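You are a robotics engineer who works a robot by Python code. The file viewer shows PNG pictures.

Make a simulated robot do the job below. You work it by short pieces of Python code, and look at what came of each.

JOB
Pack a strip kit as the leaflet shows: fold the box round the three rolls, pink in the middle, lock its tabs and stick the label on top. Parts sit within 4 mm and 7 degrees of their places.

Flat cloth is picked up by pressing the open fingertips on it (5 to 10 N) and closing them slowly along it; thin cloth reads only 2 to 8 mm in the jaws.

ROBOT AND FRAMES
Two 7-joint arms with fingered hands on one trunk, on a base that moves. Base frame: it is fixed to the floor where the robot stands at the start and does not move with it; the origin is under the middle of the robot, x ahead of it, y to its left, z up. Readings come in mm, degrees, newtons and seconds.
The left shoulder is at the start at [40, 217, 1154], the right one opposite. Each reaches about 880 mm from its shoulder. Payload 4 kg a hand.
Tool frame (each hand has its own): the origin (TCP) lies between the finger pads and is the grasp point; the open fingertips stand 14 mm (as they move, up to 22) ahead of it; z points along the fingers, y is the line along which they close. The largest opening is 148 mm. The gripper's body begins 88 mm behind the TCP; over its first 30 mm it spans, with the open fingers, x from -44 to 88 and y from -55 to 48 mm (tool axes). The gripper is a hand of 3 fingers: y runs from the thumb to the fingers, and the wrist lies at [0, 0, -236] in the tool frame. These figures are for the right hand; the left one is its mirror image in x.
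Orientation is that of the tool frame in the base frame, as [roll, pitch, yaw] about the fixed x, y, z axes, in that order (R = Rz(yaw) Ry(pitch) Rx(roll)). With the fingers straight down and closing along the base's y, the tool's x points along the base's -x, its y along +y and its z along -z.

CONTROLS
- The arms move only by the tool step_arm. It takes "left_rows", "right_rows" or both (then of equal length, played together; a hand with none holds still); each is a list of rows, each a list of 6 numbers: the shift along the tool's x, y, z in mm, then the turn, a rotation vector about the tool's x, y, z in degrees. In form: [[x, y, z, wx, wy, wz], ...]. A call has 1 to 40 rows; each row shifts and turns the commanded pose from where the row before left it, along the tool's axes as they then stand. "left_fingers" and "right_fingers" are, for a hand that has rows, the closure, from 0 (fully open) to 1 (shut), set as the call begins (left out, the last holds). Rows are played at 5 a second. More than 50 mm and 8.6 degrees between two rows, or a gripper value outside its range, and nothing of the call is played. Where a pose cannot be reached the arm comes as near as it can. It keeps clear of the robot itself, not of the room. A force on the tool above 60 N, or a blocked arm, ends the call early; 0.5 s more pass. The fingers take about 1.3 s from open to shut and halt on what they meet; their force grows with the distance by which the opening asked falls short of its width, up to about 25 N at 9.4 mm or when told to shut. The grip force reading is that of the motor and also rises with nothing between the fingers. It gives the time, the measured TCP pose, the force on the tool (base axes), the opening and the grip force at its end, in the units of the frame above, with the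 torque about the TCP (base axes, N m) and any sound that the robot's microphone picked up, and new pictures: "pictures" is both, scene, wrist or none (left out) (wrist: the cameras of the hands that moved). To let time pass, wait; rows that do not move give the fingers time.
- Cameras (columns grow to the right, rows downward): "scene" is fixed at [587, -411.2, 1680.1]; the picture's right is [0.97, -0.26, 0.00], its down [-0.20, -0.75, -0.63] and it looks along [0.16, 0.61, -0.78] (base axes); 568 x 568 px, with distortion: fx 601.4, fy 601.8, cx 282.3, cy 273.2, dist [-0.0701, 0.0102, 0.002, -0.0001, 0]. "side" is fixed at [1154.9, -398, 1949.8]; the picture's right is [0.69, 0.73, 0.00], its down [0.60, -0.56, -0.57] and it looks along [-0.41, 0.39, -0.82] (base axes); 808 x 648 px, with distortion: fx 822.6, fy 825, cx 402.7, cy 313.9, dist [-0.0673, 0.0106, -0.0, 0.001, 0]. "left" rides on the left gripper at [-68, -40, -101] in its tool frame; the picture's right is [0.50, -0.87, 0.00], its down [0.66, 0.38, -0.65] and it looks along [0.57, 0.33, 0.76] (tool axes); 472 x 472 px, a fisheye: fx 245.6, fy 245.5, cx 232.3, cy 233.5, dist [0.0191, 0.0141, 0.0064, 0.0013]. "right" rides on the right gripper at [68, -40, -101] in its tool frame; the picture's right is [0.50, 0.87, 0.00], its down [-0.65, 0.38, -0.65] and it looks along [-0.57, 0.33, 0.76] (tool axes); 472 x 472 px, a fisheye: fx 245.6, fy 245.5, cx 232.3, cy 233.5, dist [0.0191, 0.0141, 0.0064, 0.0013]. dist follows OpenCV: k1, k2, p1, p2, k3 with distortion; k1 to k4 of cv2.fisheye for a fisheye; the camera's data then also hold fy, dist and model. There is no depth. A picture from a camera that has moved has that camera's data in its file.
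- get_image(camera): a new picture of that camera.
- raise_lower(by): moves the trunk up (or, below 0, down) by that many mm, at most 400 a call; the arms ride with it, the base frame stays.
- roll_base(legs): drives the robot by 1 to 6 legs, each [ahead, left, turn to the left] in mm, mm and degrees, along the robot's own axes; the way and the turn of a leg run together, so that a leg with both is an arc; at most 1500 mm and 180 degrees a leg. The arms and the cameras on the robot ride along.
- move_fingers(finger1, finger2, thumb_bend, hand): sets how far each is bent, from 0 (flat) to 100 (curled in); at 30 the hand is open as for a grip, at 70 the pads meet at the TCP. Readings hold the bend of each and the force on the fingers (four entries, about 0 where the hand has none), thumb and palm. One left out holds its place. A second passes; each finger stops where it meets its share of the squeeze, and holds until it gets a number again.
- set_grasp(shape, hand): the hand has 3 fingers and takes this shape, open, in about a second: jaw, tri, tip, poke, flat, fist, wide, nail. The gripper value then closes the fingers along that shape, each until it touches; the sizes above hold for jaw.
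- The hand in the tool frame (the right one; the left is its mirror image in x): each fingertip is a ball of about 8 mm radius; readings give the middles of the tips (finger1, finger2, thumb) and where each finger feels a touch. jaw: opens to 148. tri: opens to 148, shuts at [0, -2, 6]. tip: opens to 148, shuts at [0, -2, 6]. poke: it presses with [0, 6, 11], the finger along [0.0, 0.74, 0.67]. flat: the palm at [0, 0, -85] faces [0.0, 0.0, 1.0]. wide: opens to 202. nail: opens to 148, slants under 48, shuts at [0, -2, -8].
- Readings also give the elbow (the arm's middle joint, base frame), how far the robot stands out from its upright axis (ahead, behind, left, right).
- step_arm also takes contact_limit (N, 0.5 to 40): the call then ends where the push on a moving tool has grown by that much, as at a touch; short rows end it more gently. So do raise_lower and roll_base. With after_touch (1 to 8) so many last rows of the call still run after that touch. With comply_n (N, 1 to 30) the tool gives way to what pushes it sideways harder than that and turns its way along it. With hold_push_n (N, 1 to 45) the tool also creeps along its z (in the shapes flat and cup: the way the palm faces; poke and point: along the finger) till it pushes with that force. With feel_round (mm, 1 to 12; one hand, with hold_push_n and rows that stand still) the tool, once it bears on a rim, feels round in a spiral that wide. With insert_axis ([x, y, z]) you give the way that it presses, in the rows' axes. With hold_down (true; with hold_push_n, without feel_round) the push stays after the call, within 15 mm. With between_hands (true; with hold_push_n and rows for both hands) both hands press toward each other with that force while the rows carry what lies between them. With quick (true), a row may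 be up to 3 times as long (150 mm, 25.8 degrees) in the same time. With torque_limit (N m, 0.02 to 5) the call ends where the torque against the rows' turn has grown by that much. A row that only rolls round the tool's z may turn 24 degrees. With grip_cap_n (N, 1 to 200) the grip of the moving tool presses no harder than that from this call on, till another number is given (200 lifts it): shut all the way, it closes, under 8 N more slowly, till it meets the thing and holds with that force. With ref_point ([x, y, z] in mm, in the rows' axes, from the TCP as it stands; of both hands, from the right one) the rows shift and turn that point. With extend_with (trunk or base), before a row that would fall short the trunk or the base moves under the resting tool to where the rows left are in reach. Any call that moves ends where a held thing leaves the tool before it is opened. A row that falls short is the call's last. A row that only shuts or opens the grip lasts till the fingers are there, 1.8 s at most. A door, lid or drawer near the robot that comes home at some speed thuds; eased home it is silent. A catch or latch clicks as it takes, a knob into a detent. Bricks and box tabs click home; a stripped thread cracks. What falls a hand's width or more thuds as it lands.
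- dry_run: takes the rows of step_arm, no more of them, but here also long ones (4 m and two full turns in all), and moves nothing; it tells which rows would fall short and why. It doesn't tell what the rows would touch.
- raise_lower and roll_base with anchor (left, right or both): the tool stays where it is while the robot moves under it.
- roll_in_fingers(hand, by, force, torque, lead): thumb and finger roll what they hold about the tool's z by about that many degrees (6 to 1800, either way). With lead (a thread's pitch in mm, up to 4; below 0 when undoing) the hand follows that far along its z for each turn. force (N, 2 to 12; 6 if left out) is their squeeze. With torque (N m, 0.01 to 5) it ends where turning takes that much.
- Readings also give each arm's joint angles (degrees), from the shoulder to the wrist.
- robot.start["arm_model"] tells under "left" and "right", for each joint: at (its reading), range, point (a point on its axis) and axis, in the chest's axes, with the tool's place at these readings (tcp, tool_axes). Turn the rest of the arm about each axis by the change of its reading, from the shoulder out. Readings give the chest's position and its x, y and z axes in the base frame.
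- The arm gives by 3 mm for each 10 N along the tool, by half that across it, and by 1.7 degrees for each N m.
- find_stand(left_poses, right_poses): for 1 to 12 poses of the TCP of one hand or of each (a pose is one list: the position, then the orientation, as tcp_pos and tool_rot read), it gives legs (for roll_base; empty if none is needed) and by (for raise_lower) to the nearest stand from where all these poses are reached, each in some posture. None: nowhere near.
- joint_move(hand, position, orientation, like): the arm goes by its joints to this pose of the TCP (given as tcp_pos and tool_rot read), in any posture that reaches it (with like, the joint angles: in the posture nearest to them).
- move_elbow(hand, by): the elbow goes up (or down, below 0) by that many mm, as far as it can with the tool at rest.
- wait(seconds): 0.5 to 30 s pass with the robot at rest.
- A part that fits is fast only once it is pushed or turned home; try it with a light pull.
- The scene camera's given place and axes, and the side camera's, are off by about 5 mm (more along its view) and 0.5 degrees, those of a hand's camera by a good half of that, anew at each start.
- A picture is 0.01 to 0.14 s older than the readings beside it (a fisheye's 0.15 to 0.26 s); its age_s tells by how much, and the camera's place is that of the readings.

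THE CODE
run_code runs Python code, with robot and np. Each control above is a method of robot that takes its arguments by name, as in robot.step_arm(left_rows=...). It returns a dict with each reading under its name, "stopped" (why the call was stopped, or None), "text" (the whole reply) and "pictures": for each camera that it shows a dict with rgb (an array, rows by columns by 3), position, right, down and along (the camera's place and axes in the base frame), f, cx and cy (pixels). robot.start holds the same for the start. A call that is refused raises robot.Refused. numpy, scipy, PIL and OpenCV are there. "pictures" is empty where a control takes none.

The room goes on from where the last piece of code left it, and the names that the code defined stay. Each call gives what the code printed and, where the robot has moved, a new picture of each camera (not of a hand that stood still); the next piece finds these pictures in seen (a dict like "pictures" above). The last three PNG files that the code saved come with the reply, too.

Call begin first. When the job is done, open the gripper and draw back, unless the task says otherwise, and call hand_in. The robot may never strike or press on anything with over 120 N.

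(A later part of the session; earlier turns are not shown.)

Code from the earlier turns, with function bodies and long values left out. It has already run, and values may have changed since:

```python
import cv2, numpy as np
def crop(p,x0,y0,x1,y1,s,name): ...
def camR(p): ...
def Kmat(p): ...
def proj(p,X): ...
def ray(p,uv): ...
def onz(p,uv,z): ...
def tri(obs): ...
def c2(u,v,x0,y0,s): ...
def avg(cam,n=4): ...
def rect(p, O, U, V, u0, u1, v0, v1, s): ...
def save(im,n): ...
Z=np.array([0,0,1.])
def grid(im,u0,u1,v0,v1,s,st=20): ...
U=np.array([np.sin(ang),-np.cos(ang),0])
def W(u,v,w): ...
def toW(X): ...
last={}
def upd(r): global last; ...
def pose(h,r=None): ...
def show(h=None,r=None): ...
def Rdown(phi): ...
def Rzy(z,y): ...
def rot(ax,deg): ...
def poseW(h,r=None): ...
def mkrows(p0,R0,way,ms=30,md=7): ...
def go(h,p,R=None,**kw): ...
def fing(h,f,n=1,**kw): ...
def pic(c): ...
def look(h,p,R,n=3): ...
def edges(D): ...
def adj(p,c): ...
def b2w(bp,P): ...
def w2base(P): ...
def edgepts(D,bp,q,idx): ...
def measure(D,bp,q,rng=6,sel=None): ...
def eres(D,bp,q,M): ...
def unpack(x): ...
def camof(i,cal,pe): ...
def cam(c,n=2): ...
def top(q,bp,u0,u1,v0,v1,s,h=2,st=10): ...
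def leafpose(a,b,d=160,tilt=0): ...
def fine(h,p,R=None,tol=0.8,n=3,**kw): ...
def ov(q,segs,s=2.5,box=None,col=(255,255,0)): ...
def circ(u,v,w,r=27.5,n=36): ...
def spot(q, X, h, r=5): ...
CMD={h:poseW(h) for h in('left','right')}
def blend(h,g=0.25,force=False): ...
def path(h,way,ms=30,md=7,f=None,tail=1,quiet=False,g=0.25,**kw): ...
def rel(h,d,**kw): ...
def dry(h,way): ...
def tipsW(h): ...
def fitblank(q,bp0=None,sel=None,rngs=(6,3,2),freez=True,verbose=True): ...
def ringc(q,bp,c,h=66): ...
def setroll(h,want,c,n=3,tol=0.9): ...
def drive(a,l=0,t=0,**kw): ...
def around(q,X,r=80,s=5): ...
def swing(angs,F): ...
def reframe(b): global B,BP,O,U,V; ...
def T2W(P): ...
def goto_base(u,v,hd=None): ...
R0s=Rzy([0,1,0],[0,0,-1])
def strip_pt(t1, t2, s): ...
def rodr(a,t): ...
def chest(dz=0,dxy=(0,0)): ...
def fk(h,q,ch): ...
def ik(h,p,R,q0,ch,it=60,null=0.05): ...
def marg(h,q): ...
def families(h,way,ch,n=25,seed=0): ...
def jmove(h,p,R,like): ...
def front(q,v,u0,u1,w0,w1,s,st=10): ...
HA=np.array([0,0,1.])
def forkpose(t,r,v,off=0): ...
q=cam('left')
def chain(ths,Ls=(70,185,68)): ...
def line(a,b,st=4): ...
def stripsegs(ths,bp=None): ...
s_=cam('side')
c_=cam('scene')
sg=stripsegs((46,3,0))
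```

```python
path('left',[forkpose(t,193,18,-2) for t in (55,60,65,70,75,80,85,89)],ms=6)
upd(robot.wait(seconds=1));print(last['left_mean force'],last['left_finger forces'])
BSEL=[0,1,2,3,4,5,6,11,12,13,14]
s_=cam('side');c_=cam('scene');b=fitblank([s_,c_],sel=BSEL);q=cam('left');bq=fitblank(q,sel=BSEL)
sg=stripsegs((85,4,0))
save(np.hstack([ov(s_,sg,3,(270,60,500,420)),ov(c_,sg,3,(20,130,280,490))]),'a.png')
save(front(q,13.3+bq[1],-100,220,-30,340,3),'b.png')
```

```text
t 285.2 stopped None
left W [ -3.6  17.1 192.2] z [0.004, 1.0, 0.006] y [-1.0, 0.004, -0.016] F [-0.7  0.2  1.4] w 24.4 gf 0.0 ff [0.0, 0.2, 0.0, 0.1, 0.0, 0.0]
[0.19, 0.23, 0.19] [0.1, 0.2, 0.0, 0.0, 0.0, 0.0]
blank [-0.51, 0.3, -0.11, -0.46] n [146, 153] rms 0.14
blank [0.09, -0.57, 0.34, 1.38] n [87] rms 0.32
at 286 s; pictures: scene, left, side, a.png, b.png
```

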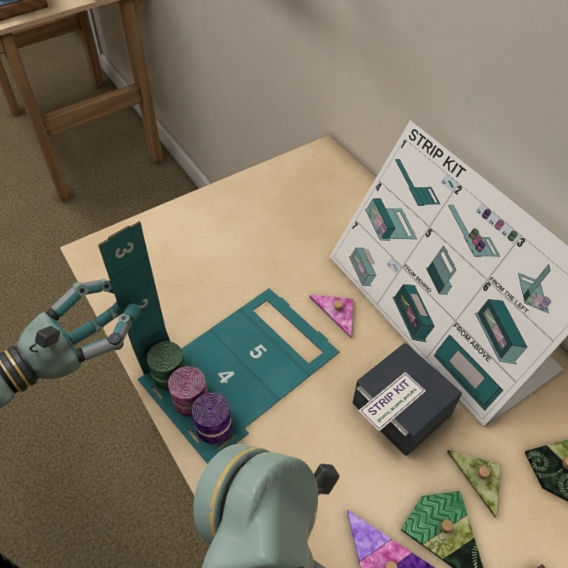

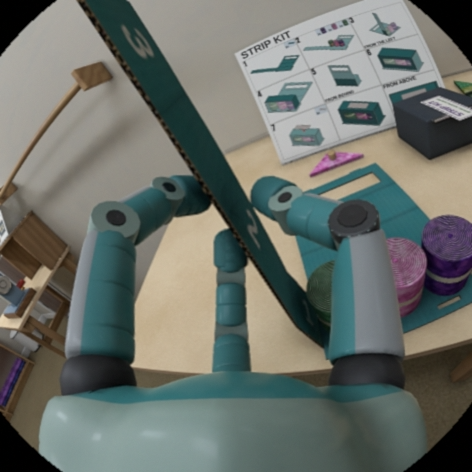

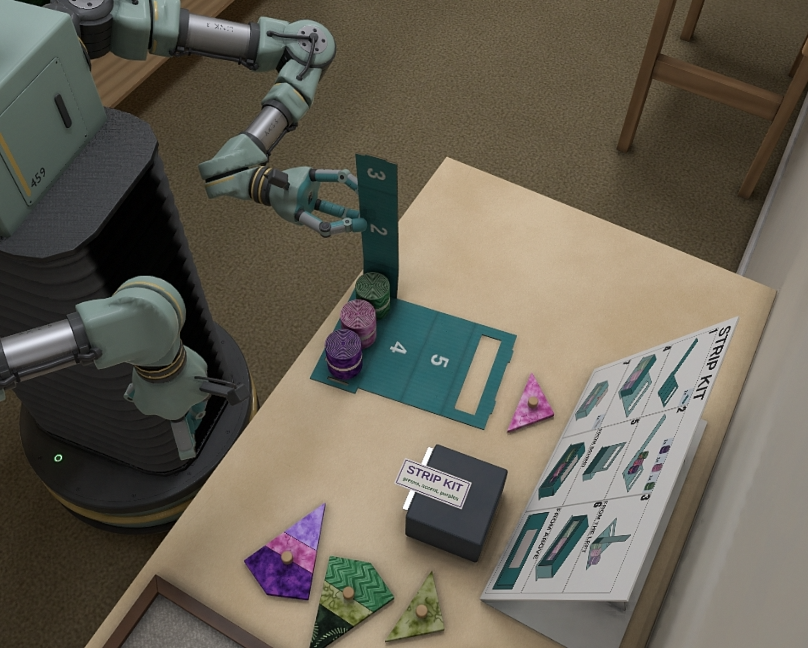

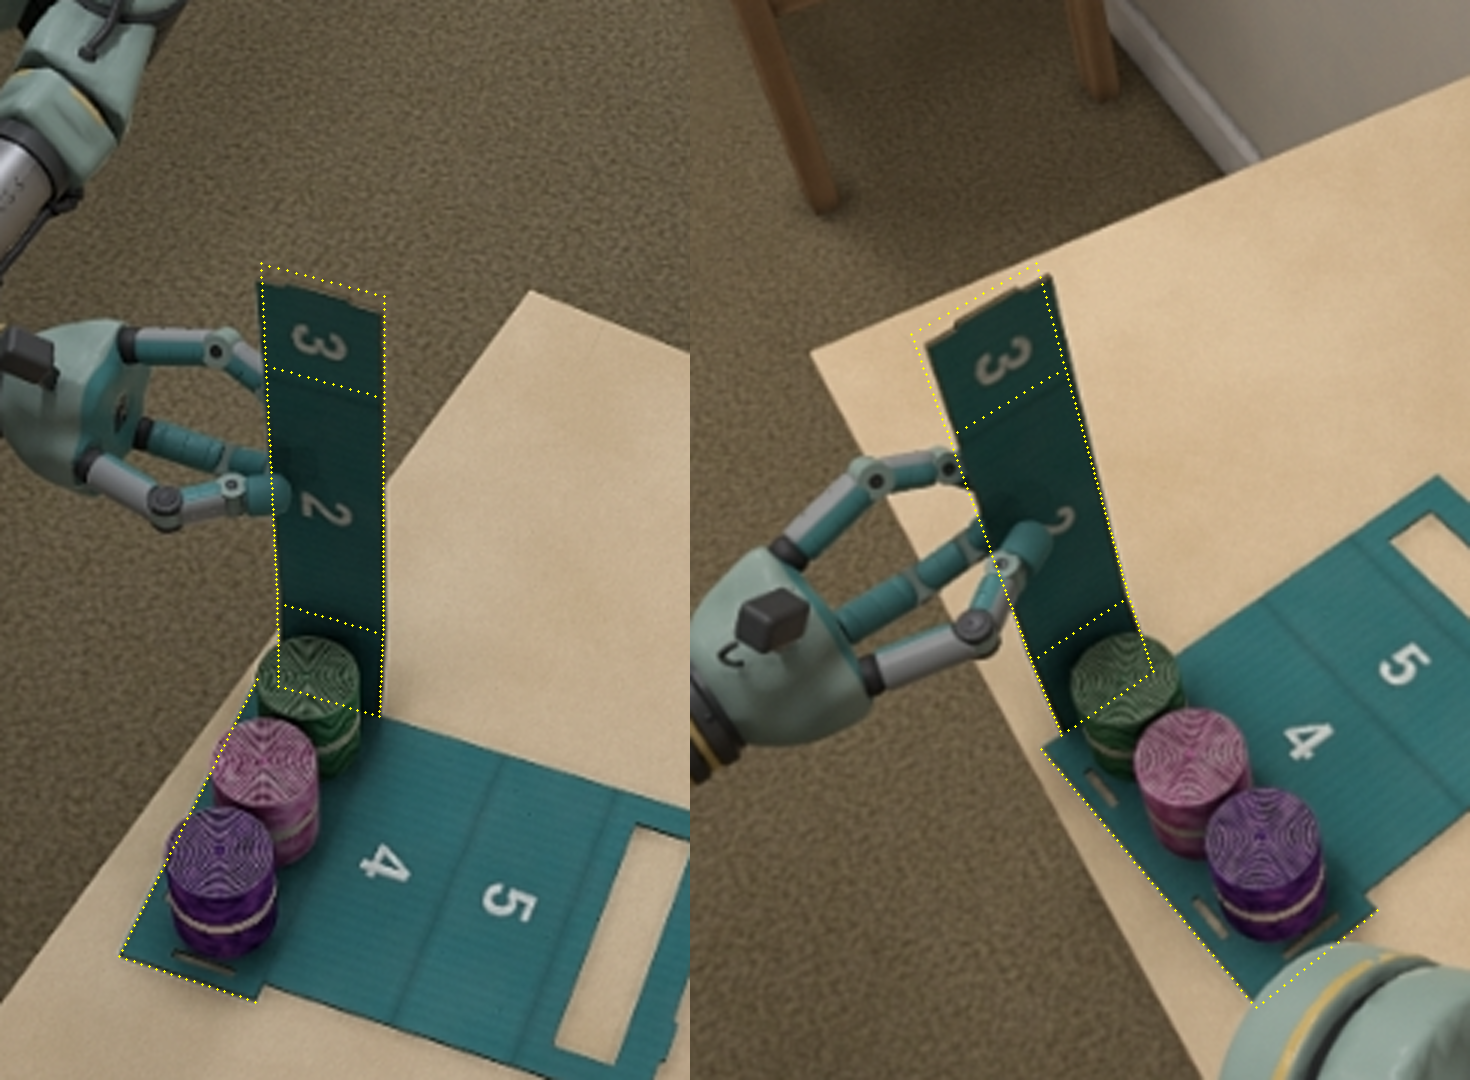

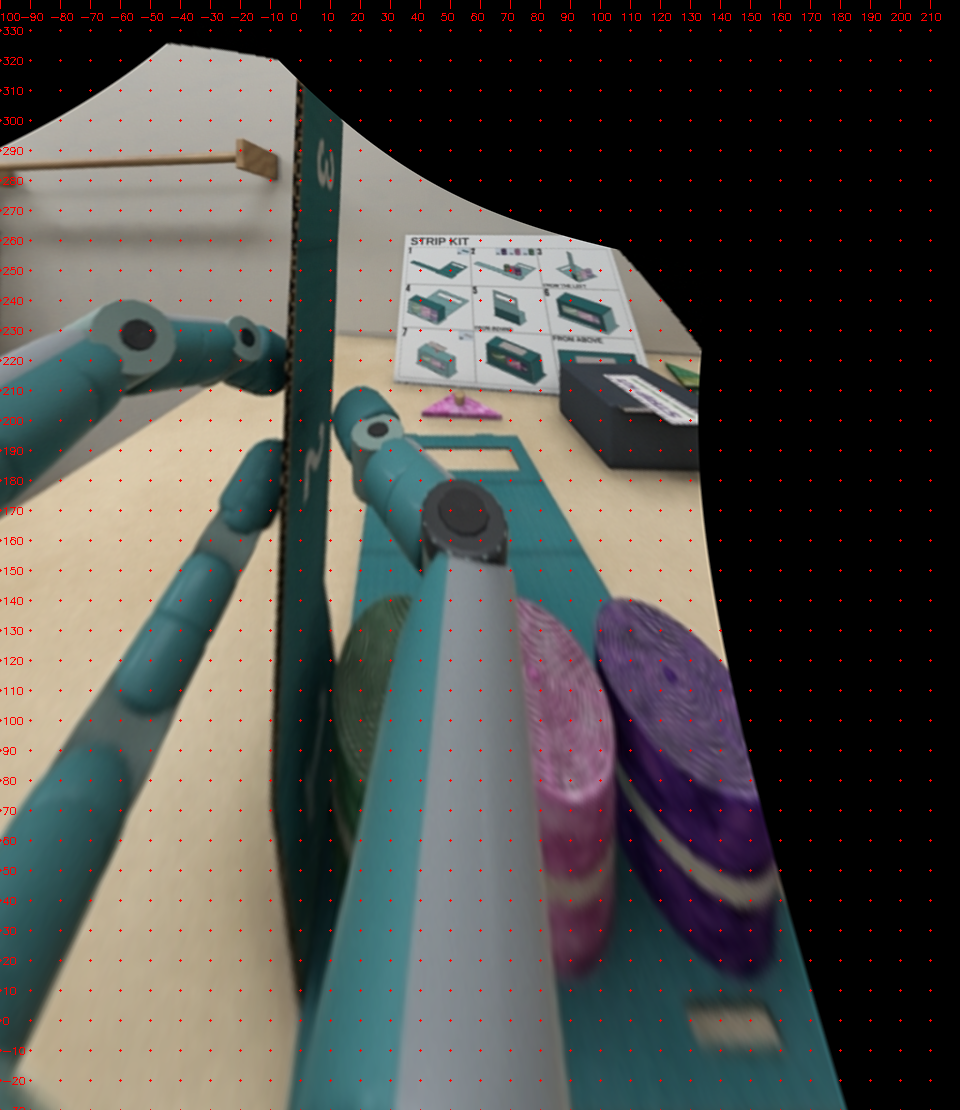

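```python
p_,R_=forkpose(95,193.5,13.5,-2)
go('left',p_,rot([0,1,0],98)@R0s,ms=3)
upd(robot.wait(seconds=1.5));print(last['left_finger forces'],tipsW('left'))
q=cam('left');bq=fitblank(q,sel=BSEL)
save(front(q,13.3+bq[1],-60,120,-10,340,4),'b.png')
s_=cam('side');save(around(s_,[15,20,190],50,8),'a.png')
```

```text
t 287.9 stopped None
left W [ 13.1  14.6 193.6] z [0.0, 1.0, 0.002] y [-0.99, 0.0, 0.141] F [-0.5 -0.8 -0.2] w 24.5 gf 0.2 ff [0.2, 0.1, 0.1, 0.0, 0.1, 0.0]
[0.2, 0.1, 0.0, 0.0, 0.0, 0.0] [[  6.6  20.8 212. ]
 [  0.4  20.4 178.5]
 [ 33.6  20.8 190.9]]
blank [-1.23, -0.18, 0.28, 0.41] n [90] rms 0.34
at 289 s; pictures: scene, left, side, b.png, a.png
```

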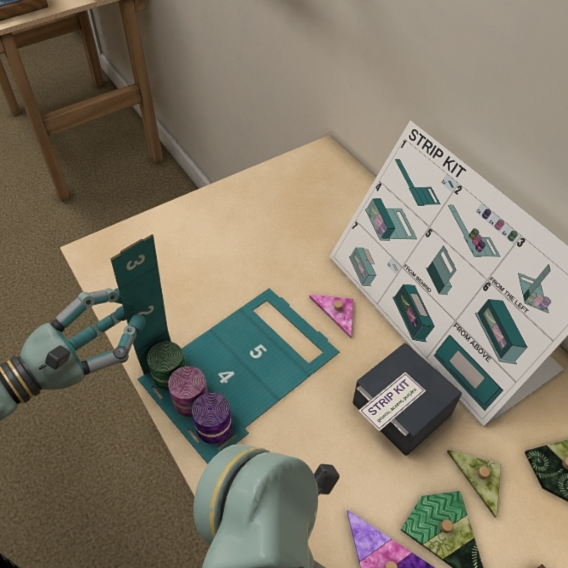

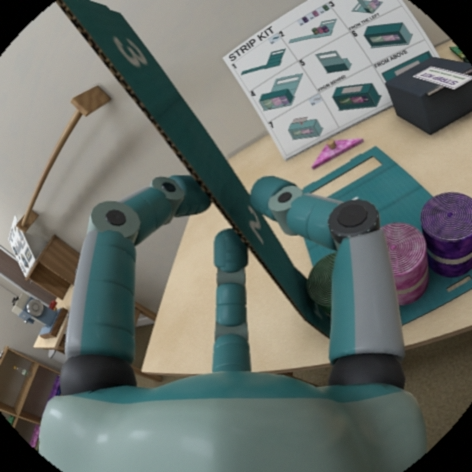

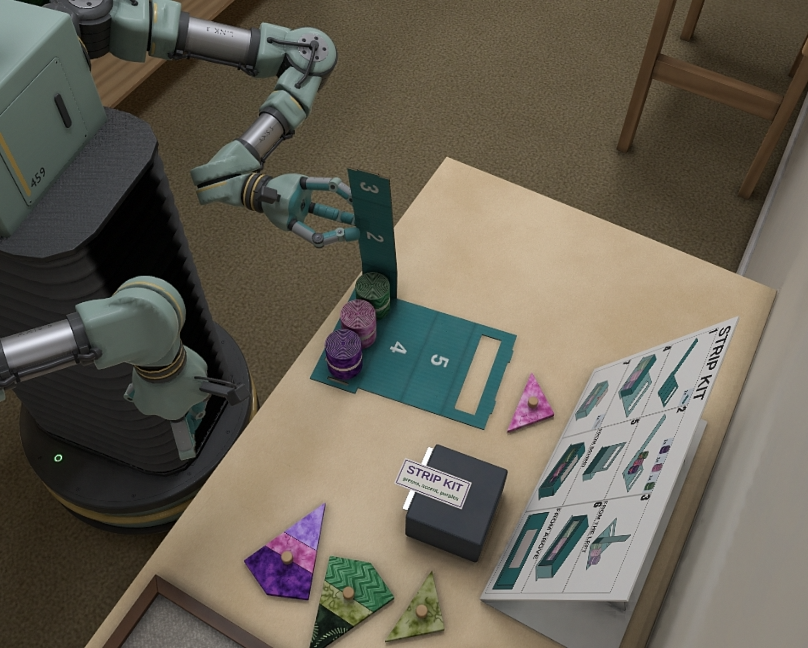

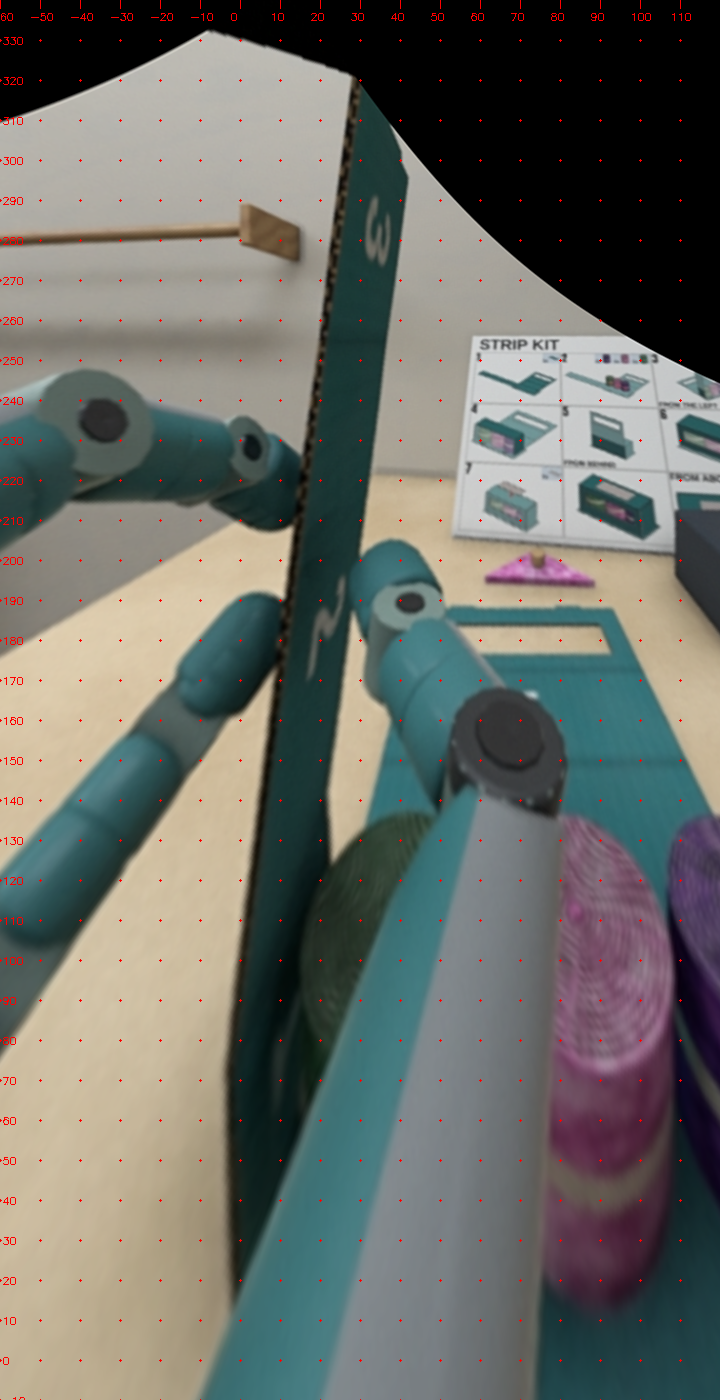

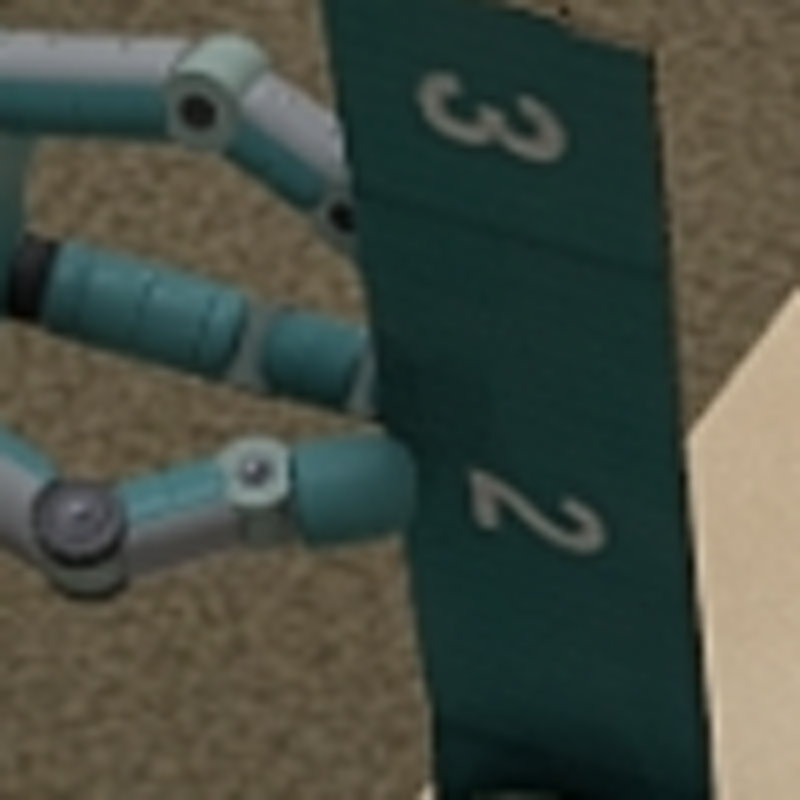

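```python
rel('left',[-1.5,0,0],quiet=True,g=0)
fing('left',1.0,n=4,grip_cap_n=10);upd(robot.wait(seconds=1));show('left');print(last['left_fingertips'],last.get('left_touch'),last['left_mean force'],tipsW('left'))
q=cam('left');bq=fitblank(q,sel=BSEL)
save(front(q,13.3+bq[1],-60,120,-10,340,4),'b.png')
s_=cam('side');save(around(s_,[15,20,190],50,8),'a.png');b=fitblank([s_],sel=BSEL)
```

```text
t 292.6 stopped None
left W [ 13.3  14.9 194. ] z [0.004, 1.0, 0.002] y [-0.99, 0.004, 0.141] F [-0.3  0.3  0.9] w 2.8 gf 9.7 ff [9.0, 7.8, 0.0, 0.1, 11.6, 0.0]
[[-6.1, 4.0, 4.7], [6.7, 4.0, 5.2], [0.3, -10.3, 5.4]] [[-4.7, 0.0, 5.4], [4.7, 1.0, 5.0], [0.2, -4.7, 6.7]] [0.25, 0.33, 0.76] [[ 10.2  19.6 200.6]
 [  8.4  20.1 187.9]
 [ 23.5  20.2 192.3]]
blank [-1.72, -0.06, 0.18, 0.65] n [97] rms 0.27
blank [0.09, 0.27, -0.08, 0.7] n [146] rms 0.12
at 293 s; pictures: scene, left, side, b.png, a.png
```

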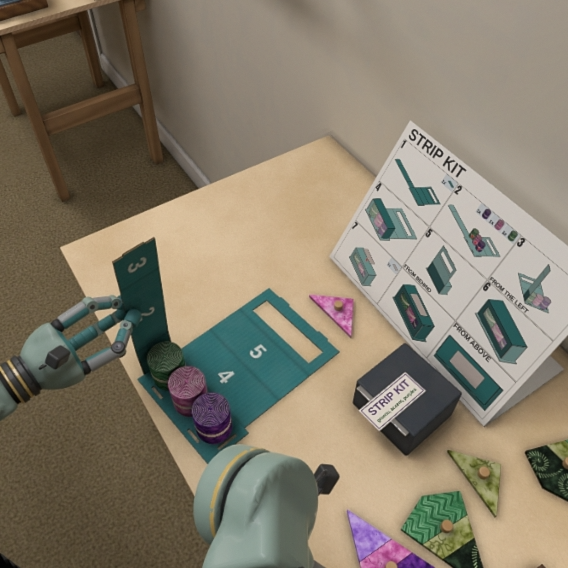

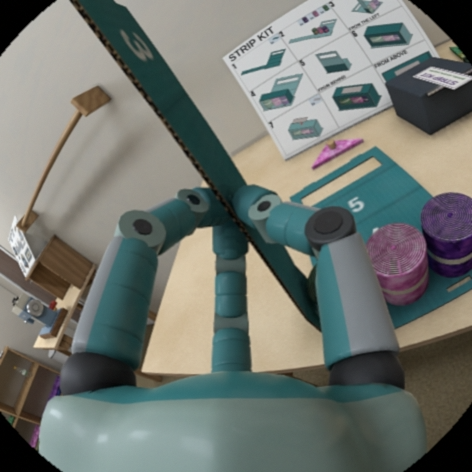

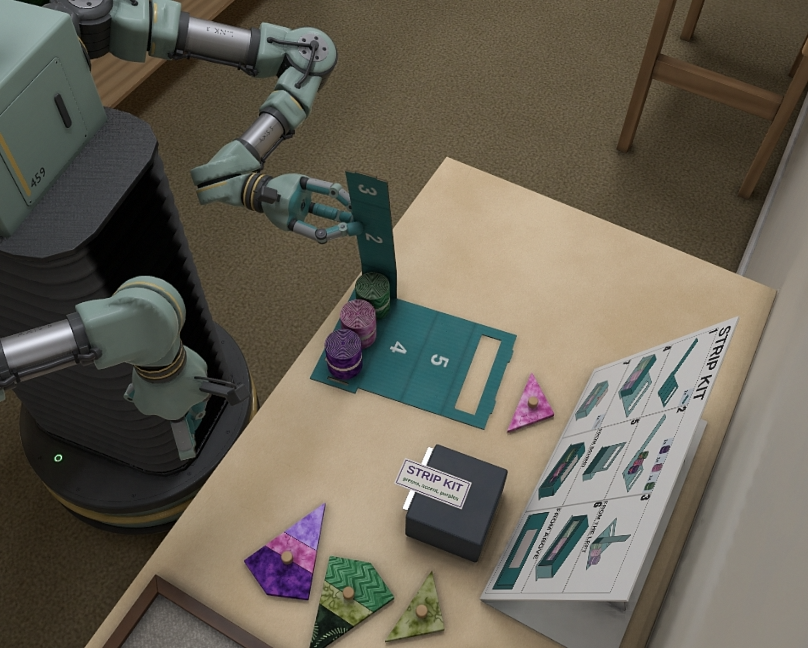

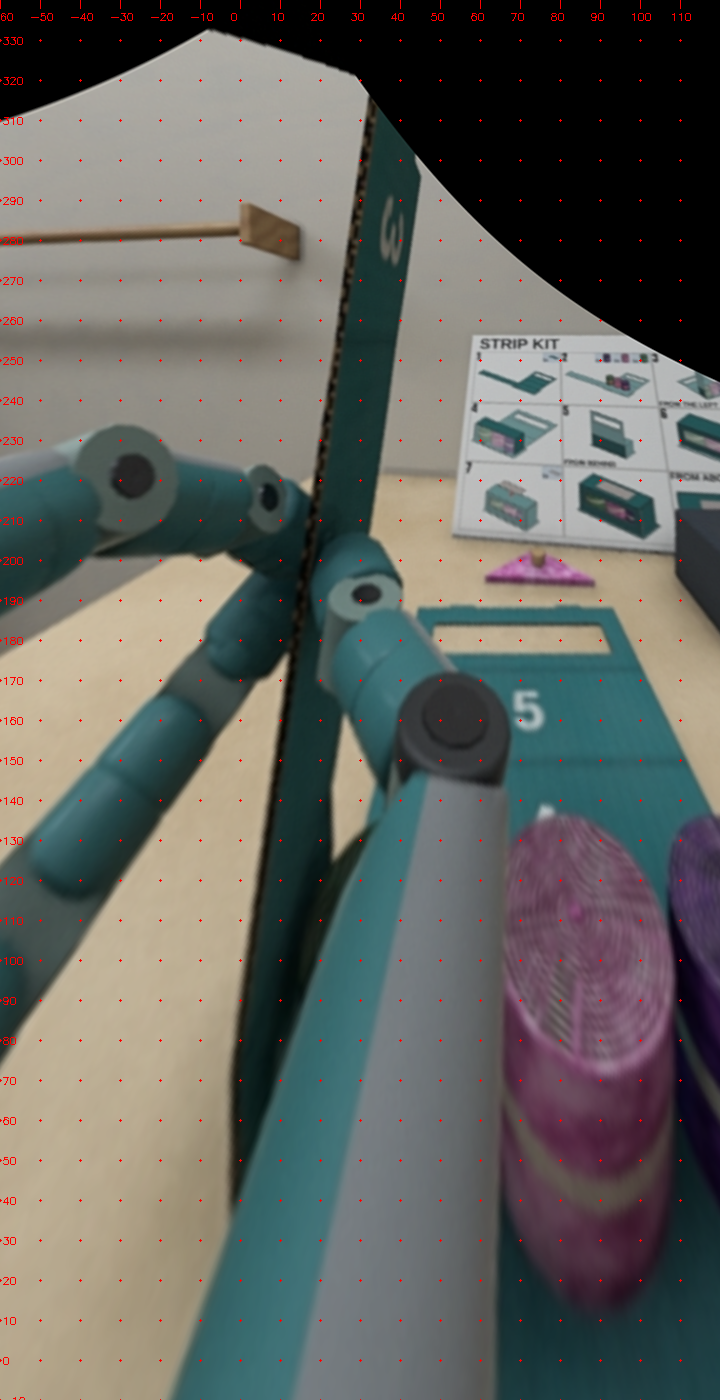

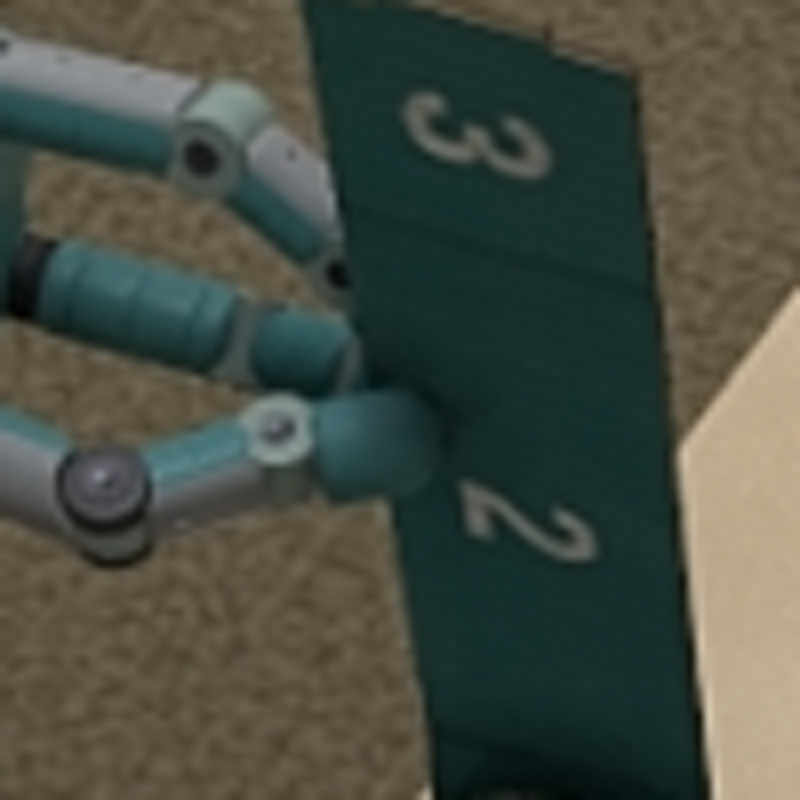

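```python
def T2(t1,t2):
    return chain((t1,t2,0))[1],rot([0,1,0],t1+t2)
c_,Rr=T2(90,8.3);Gp=Rr.T@(CMD['left'][0]-c_);GR=Rr.T@CMD['left'][1];print(Gp)
def hp(t1,t2,off=(0,0,0)):
    c_,Rr=T2(t1,t2);return c_+Rr@Gp+np.array(off,float),Rr@GR
path('left',[hp(87,16),hp(85.5,24),hp(85,32),hp(85.5,40)],ms=3,g=0)
upd(robot.wait(seconds=1));print(last['left_mean force'],last['left_fingertips'])
q=cam('left');bq=fitblank(q,sel=BSEL);s_=cam('side');b=fitblank([s_],sel=BSEL)
save(front(q,13.3,-40,240,-10,290,4),'b.png')
```

```text
[-123.4   13.8   -4.9]
t 297.3 stopped None
left W [ 62.5  13.5 171.4] z [0.002, 1.0, 0.001] y [-0.814, 0.001, 0.581] F [0.1 0.  1.1] w 2.7 gf 9.9 ff [9.2, 8.1, 0.0, 0.1, 13.1, 0.0]
[0.87, 0.33, 0.83] [[-6.0, 4.3, 5.6], [6.7, 4.0, 5.2], [0.3, -10.3, 5.4]]
blank [-1.19, -1.31, 0.18, 0.16] n [107] rms 0.12
blank [0.17, 0.03, -0.01, 0.94] n [147] rms 0.13
at 298 s; pictures: scene, left, side, b.png
```

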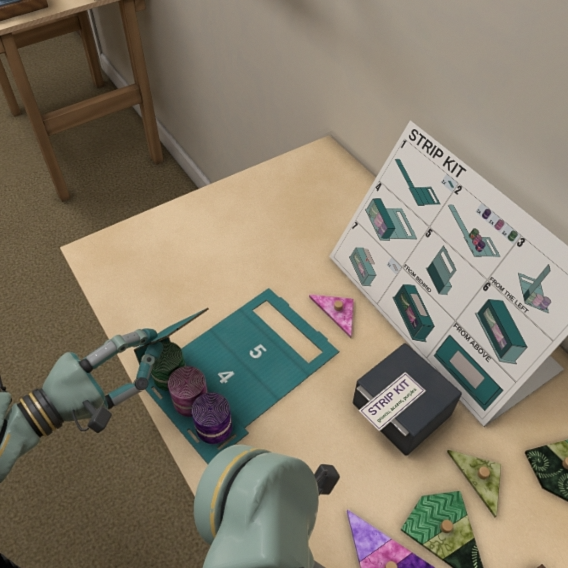

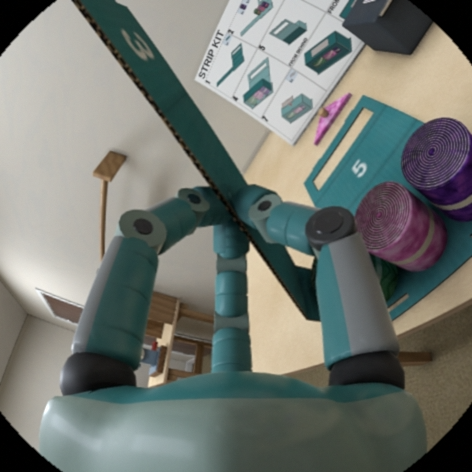

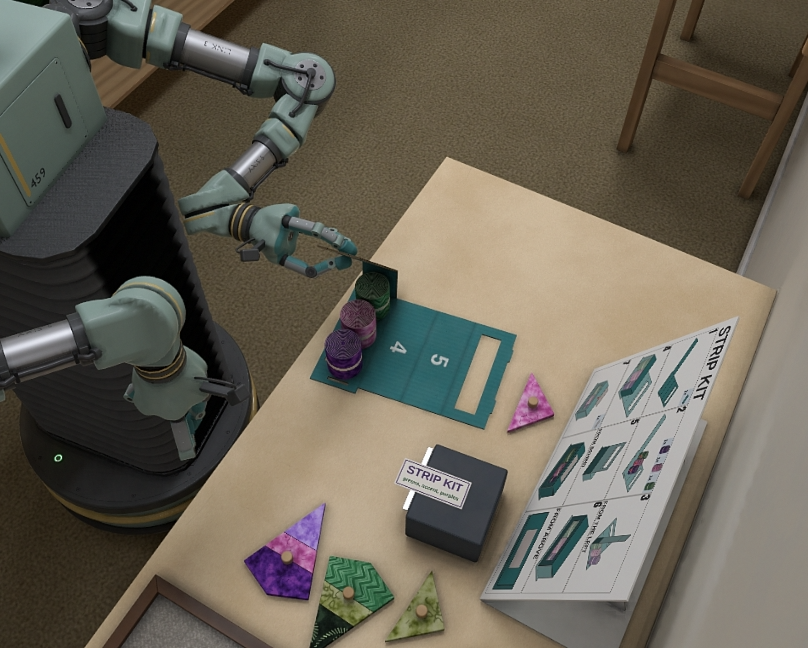

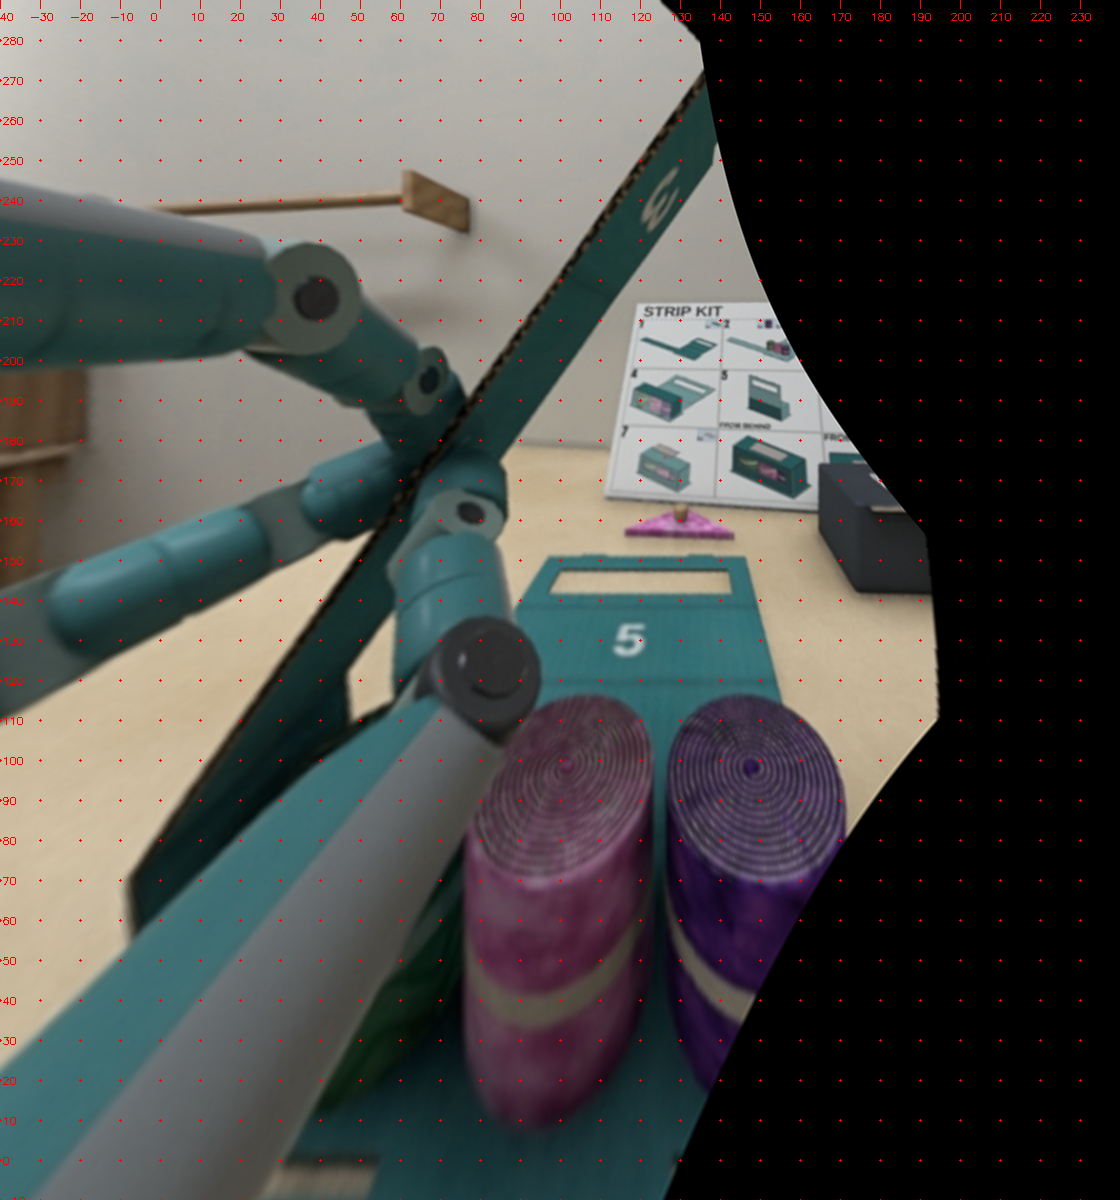

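```python
path('left',[hp(86.5,48),hp(87.5,56),hp(88.5,64),hp(89,72),hp(89.5,80)],ms=3,g=0)
upd(robot.wait(seconds=1));print(last['left_mean force'],last['left_fingertips'],tipsW('left'))
q=cam('left');bq=fitblank(q,sel=BSEL);s_=cam('side');b=fitblank([s_],sel=BSEL)
save(front(q,13.3,-20,280,-20,150,5),'b.png')
save(ov(s_,stripsegs((89.5,80,0)),5,(270,220,430,420)),'a.png')
```

```text
t 305.7 stopped None
left W [120.1  14.   96.6] z [0.004, 1.0, -0.003] y [-0.187, 0.004, 0.982] F [ 0.2 -1.   1.1] w 2.7 gf 9.7 ff [10.2, 8.8, 0.0, 0.1, 11.0, 0.0]
[0.03, -0.37, 0.43] [[-5.2, 3.5, 4.9], [6.8, 4.1, 5.3], [-0.1, -10.1, 6.5]] [[124.5  18.9 101. ]
 [112.6  19.3  99.3]
 [122.   20.4  86.7]]
blank [-1.01, 0.15, -0.19, 0.27] n [41] rms 0.15
blank [-0.31, -0.38, -0.49, 0.47] n [128] rms 0.13
at 307 s; pictures: scene, left, side, b.png, a.png
```

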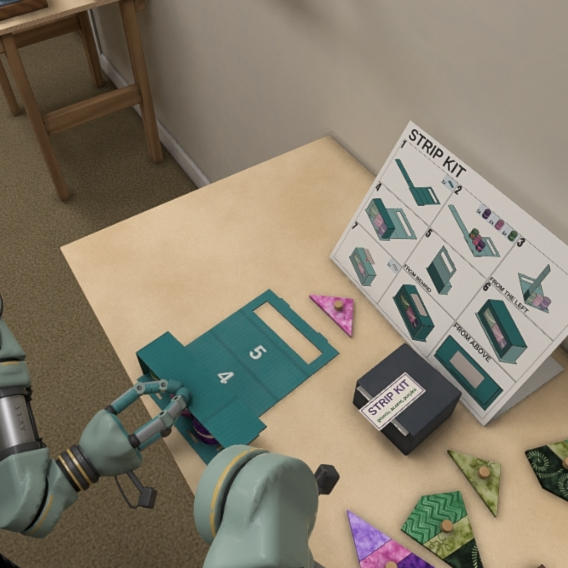

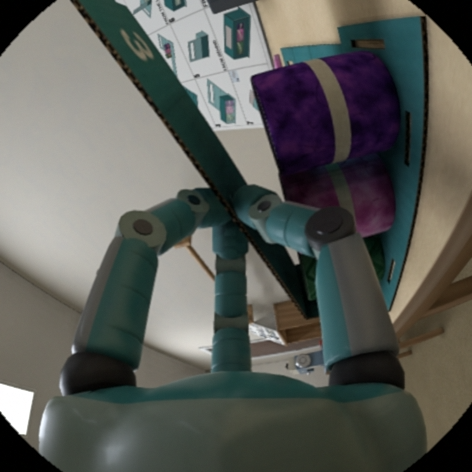

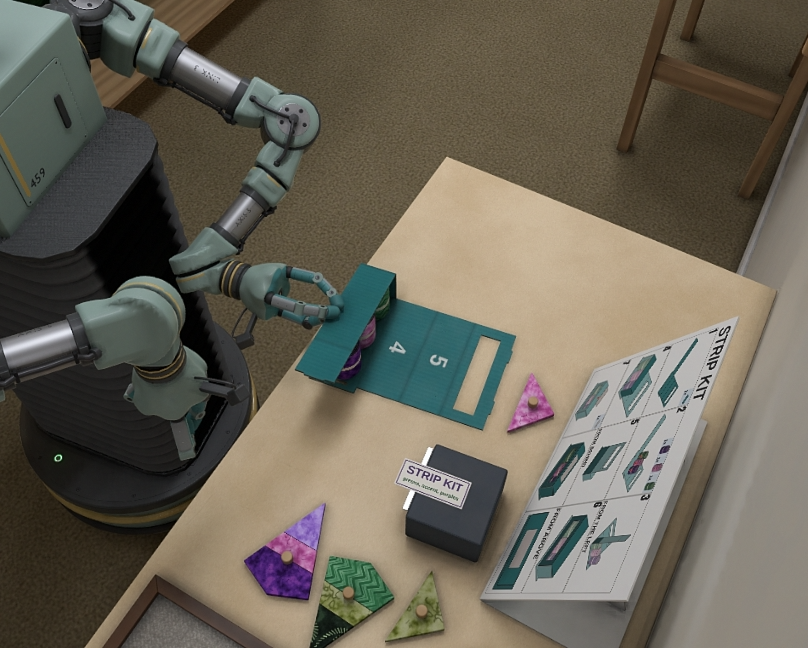

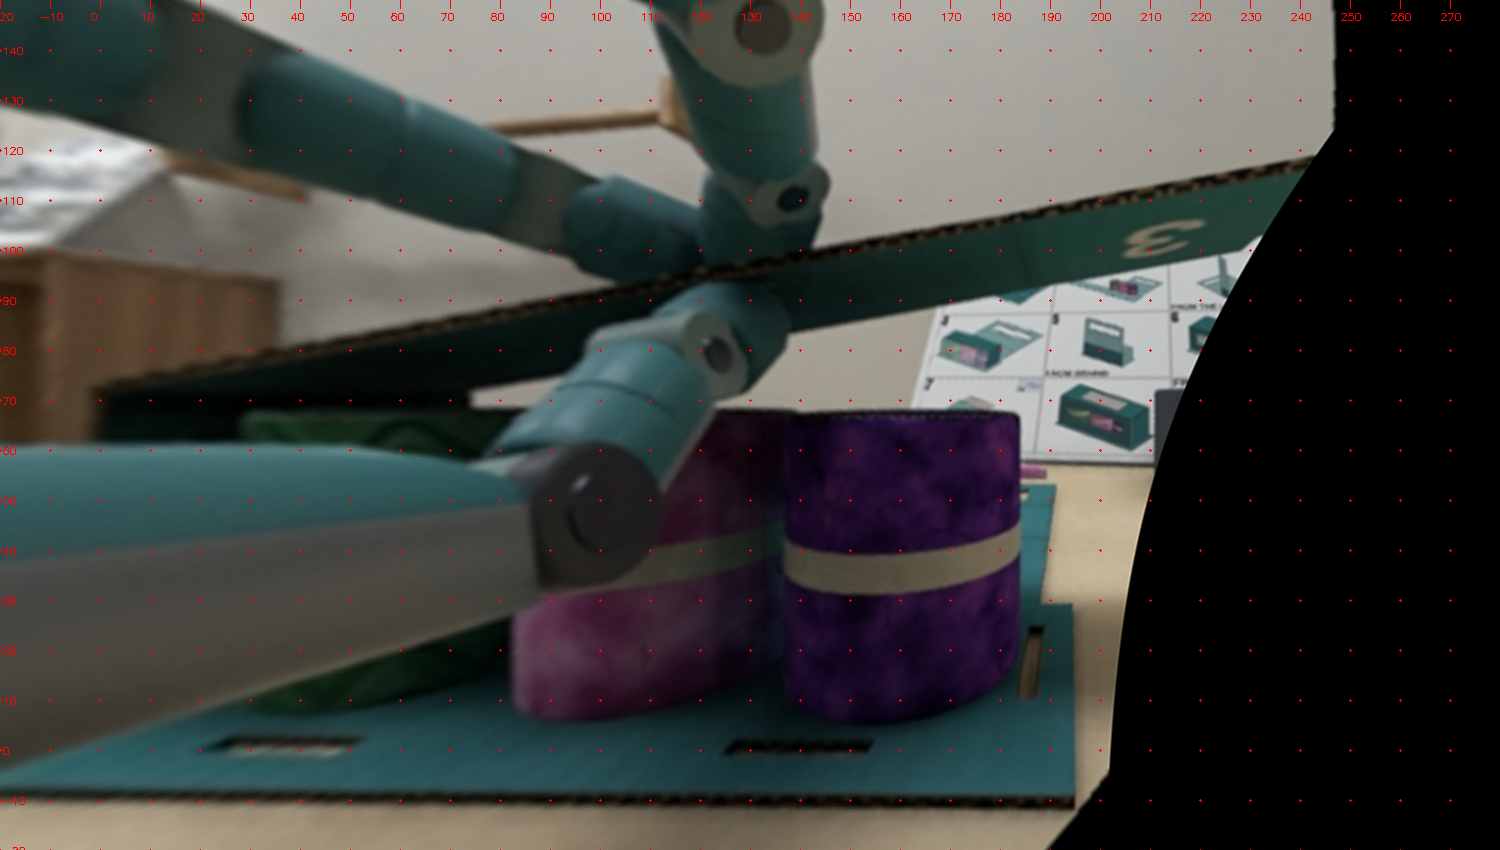

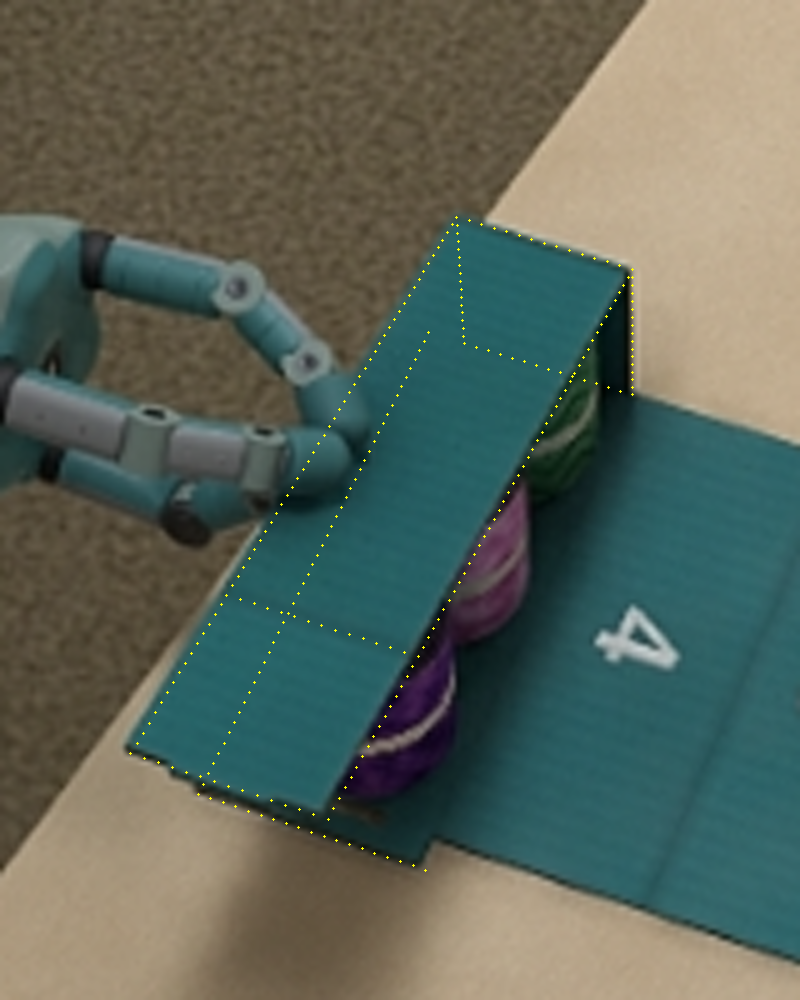

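```python
path('left',[hp(89.3,84),hp(89.3,87.5)],ms=2,g=0)
upd(robot.wait(seconds=1));print(last['left_mean force'],tipsW('left'))
q=cam('left');bq=fitblank(q,sel=BSEL)
save(front(q,13.3,-20,280,-20,150,5),'b.png')
path('left',[hp(89.3,80),hp(89,73),hp(88,67)],ms=3,g=0)
upd(robot.set_grasp(shape='jaw',hand='right'))
TH_=np.array([0,-82,6.])
def rp(t12,t3,rho=50,off=9.5,t1=88,v=44.5,R=None):
    R=Rdown(0) if R is None else R
    c3=chain((t1,t12-t1,0))[2];Rr=rot([0,1,0],t12+t3)
    tip=c3+Rr@np.array([-rho,0,-off])+np.array([0,v,0])
    return tip-R@TH_,R
way=[([400,0,240],Rdown(0)),rp(155,0,off=40)]
print([w[0] for w in way],rp(155,106)[0]);print(dry('right',way+[rp(155,t) for t in (0,30,60,90,106)]))
```

```text
t 308.8 stopped None
left W [122.8  13.9  81.9] z [0.0, 1.0, 0.0] y [-0.059, 0.0, 0.998] F [0.5 0.5 0.9] w 2.4 gf 9.6 ff [10.3, 9.2, 0.0, 0.0, 12.2, 0.1]
[1.02, 0.18, 0.16] [[128.2  18.7  86.9]
 [116.4  18.9  85.4]
 [123.6  20.1  71.8]]
blank [-0.81, -0.62, -0.02, 0.83] n [40] rms 0.62
t 313.8 stopped None
left W [106.9  13.9 127.9] z [-0.001, 1.0, -0.002] y [-0.426, 0.001, 0.905] F [-0.1  0.7  0.7] w 1.8 gf 10.0 ff [10.1, 8.9, 0.1, 0.0, 12.8, 0.0]
[[400, 0, 240], array([275.6,  44.5, 212.5])] [264.4  44.5 107.2]
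every row is in reach
at 315 s; pictures: scene, right, left, side, b.png
```

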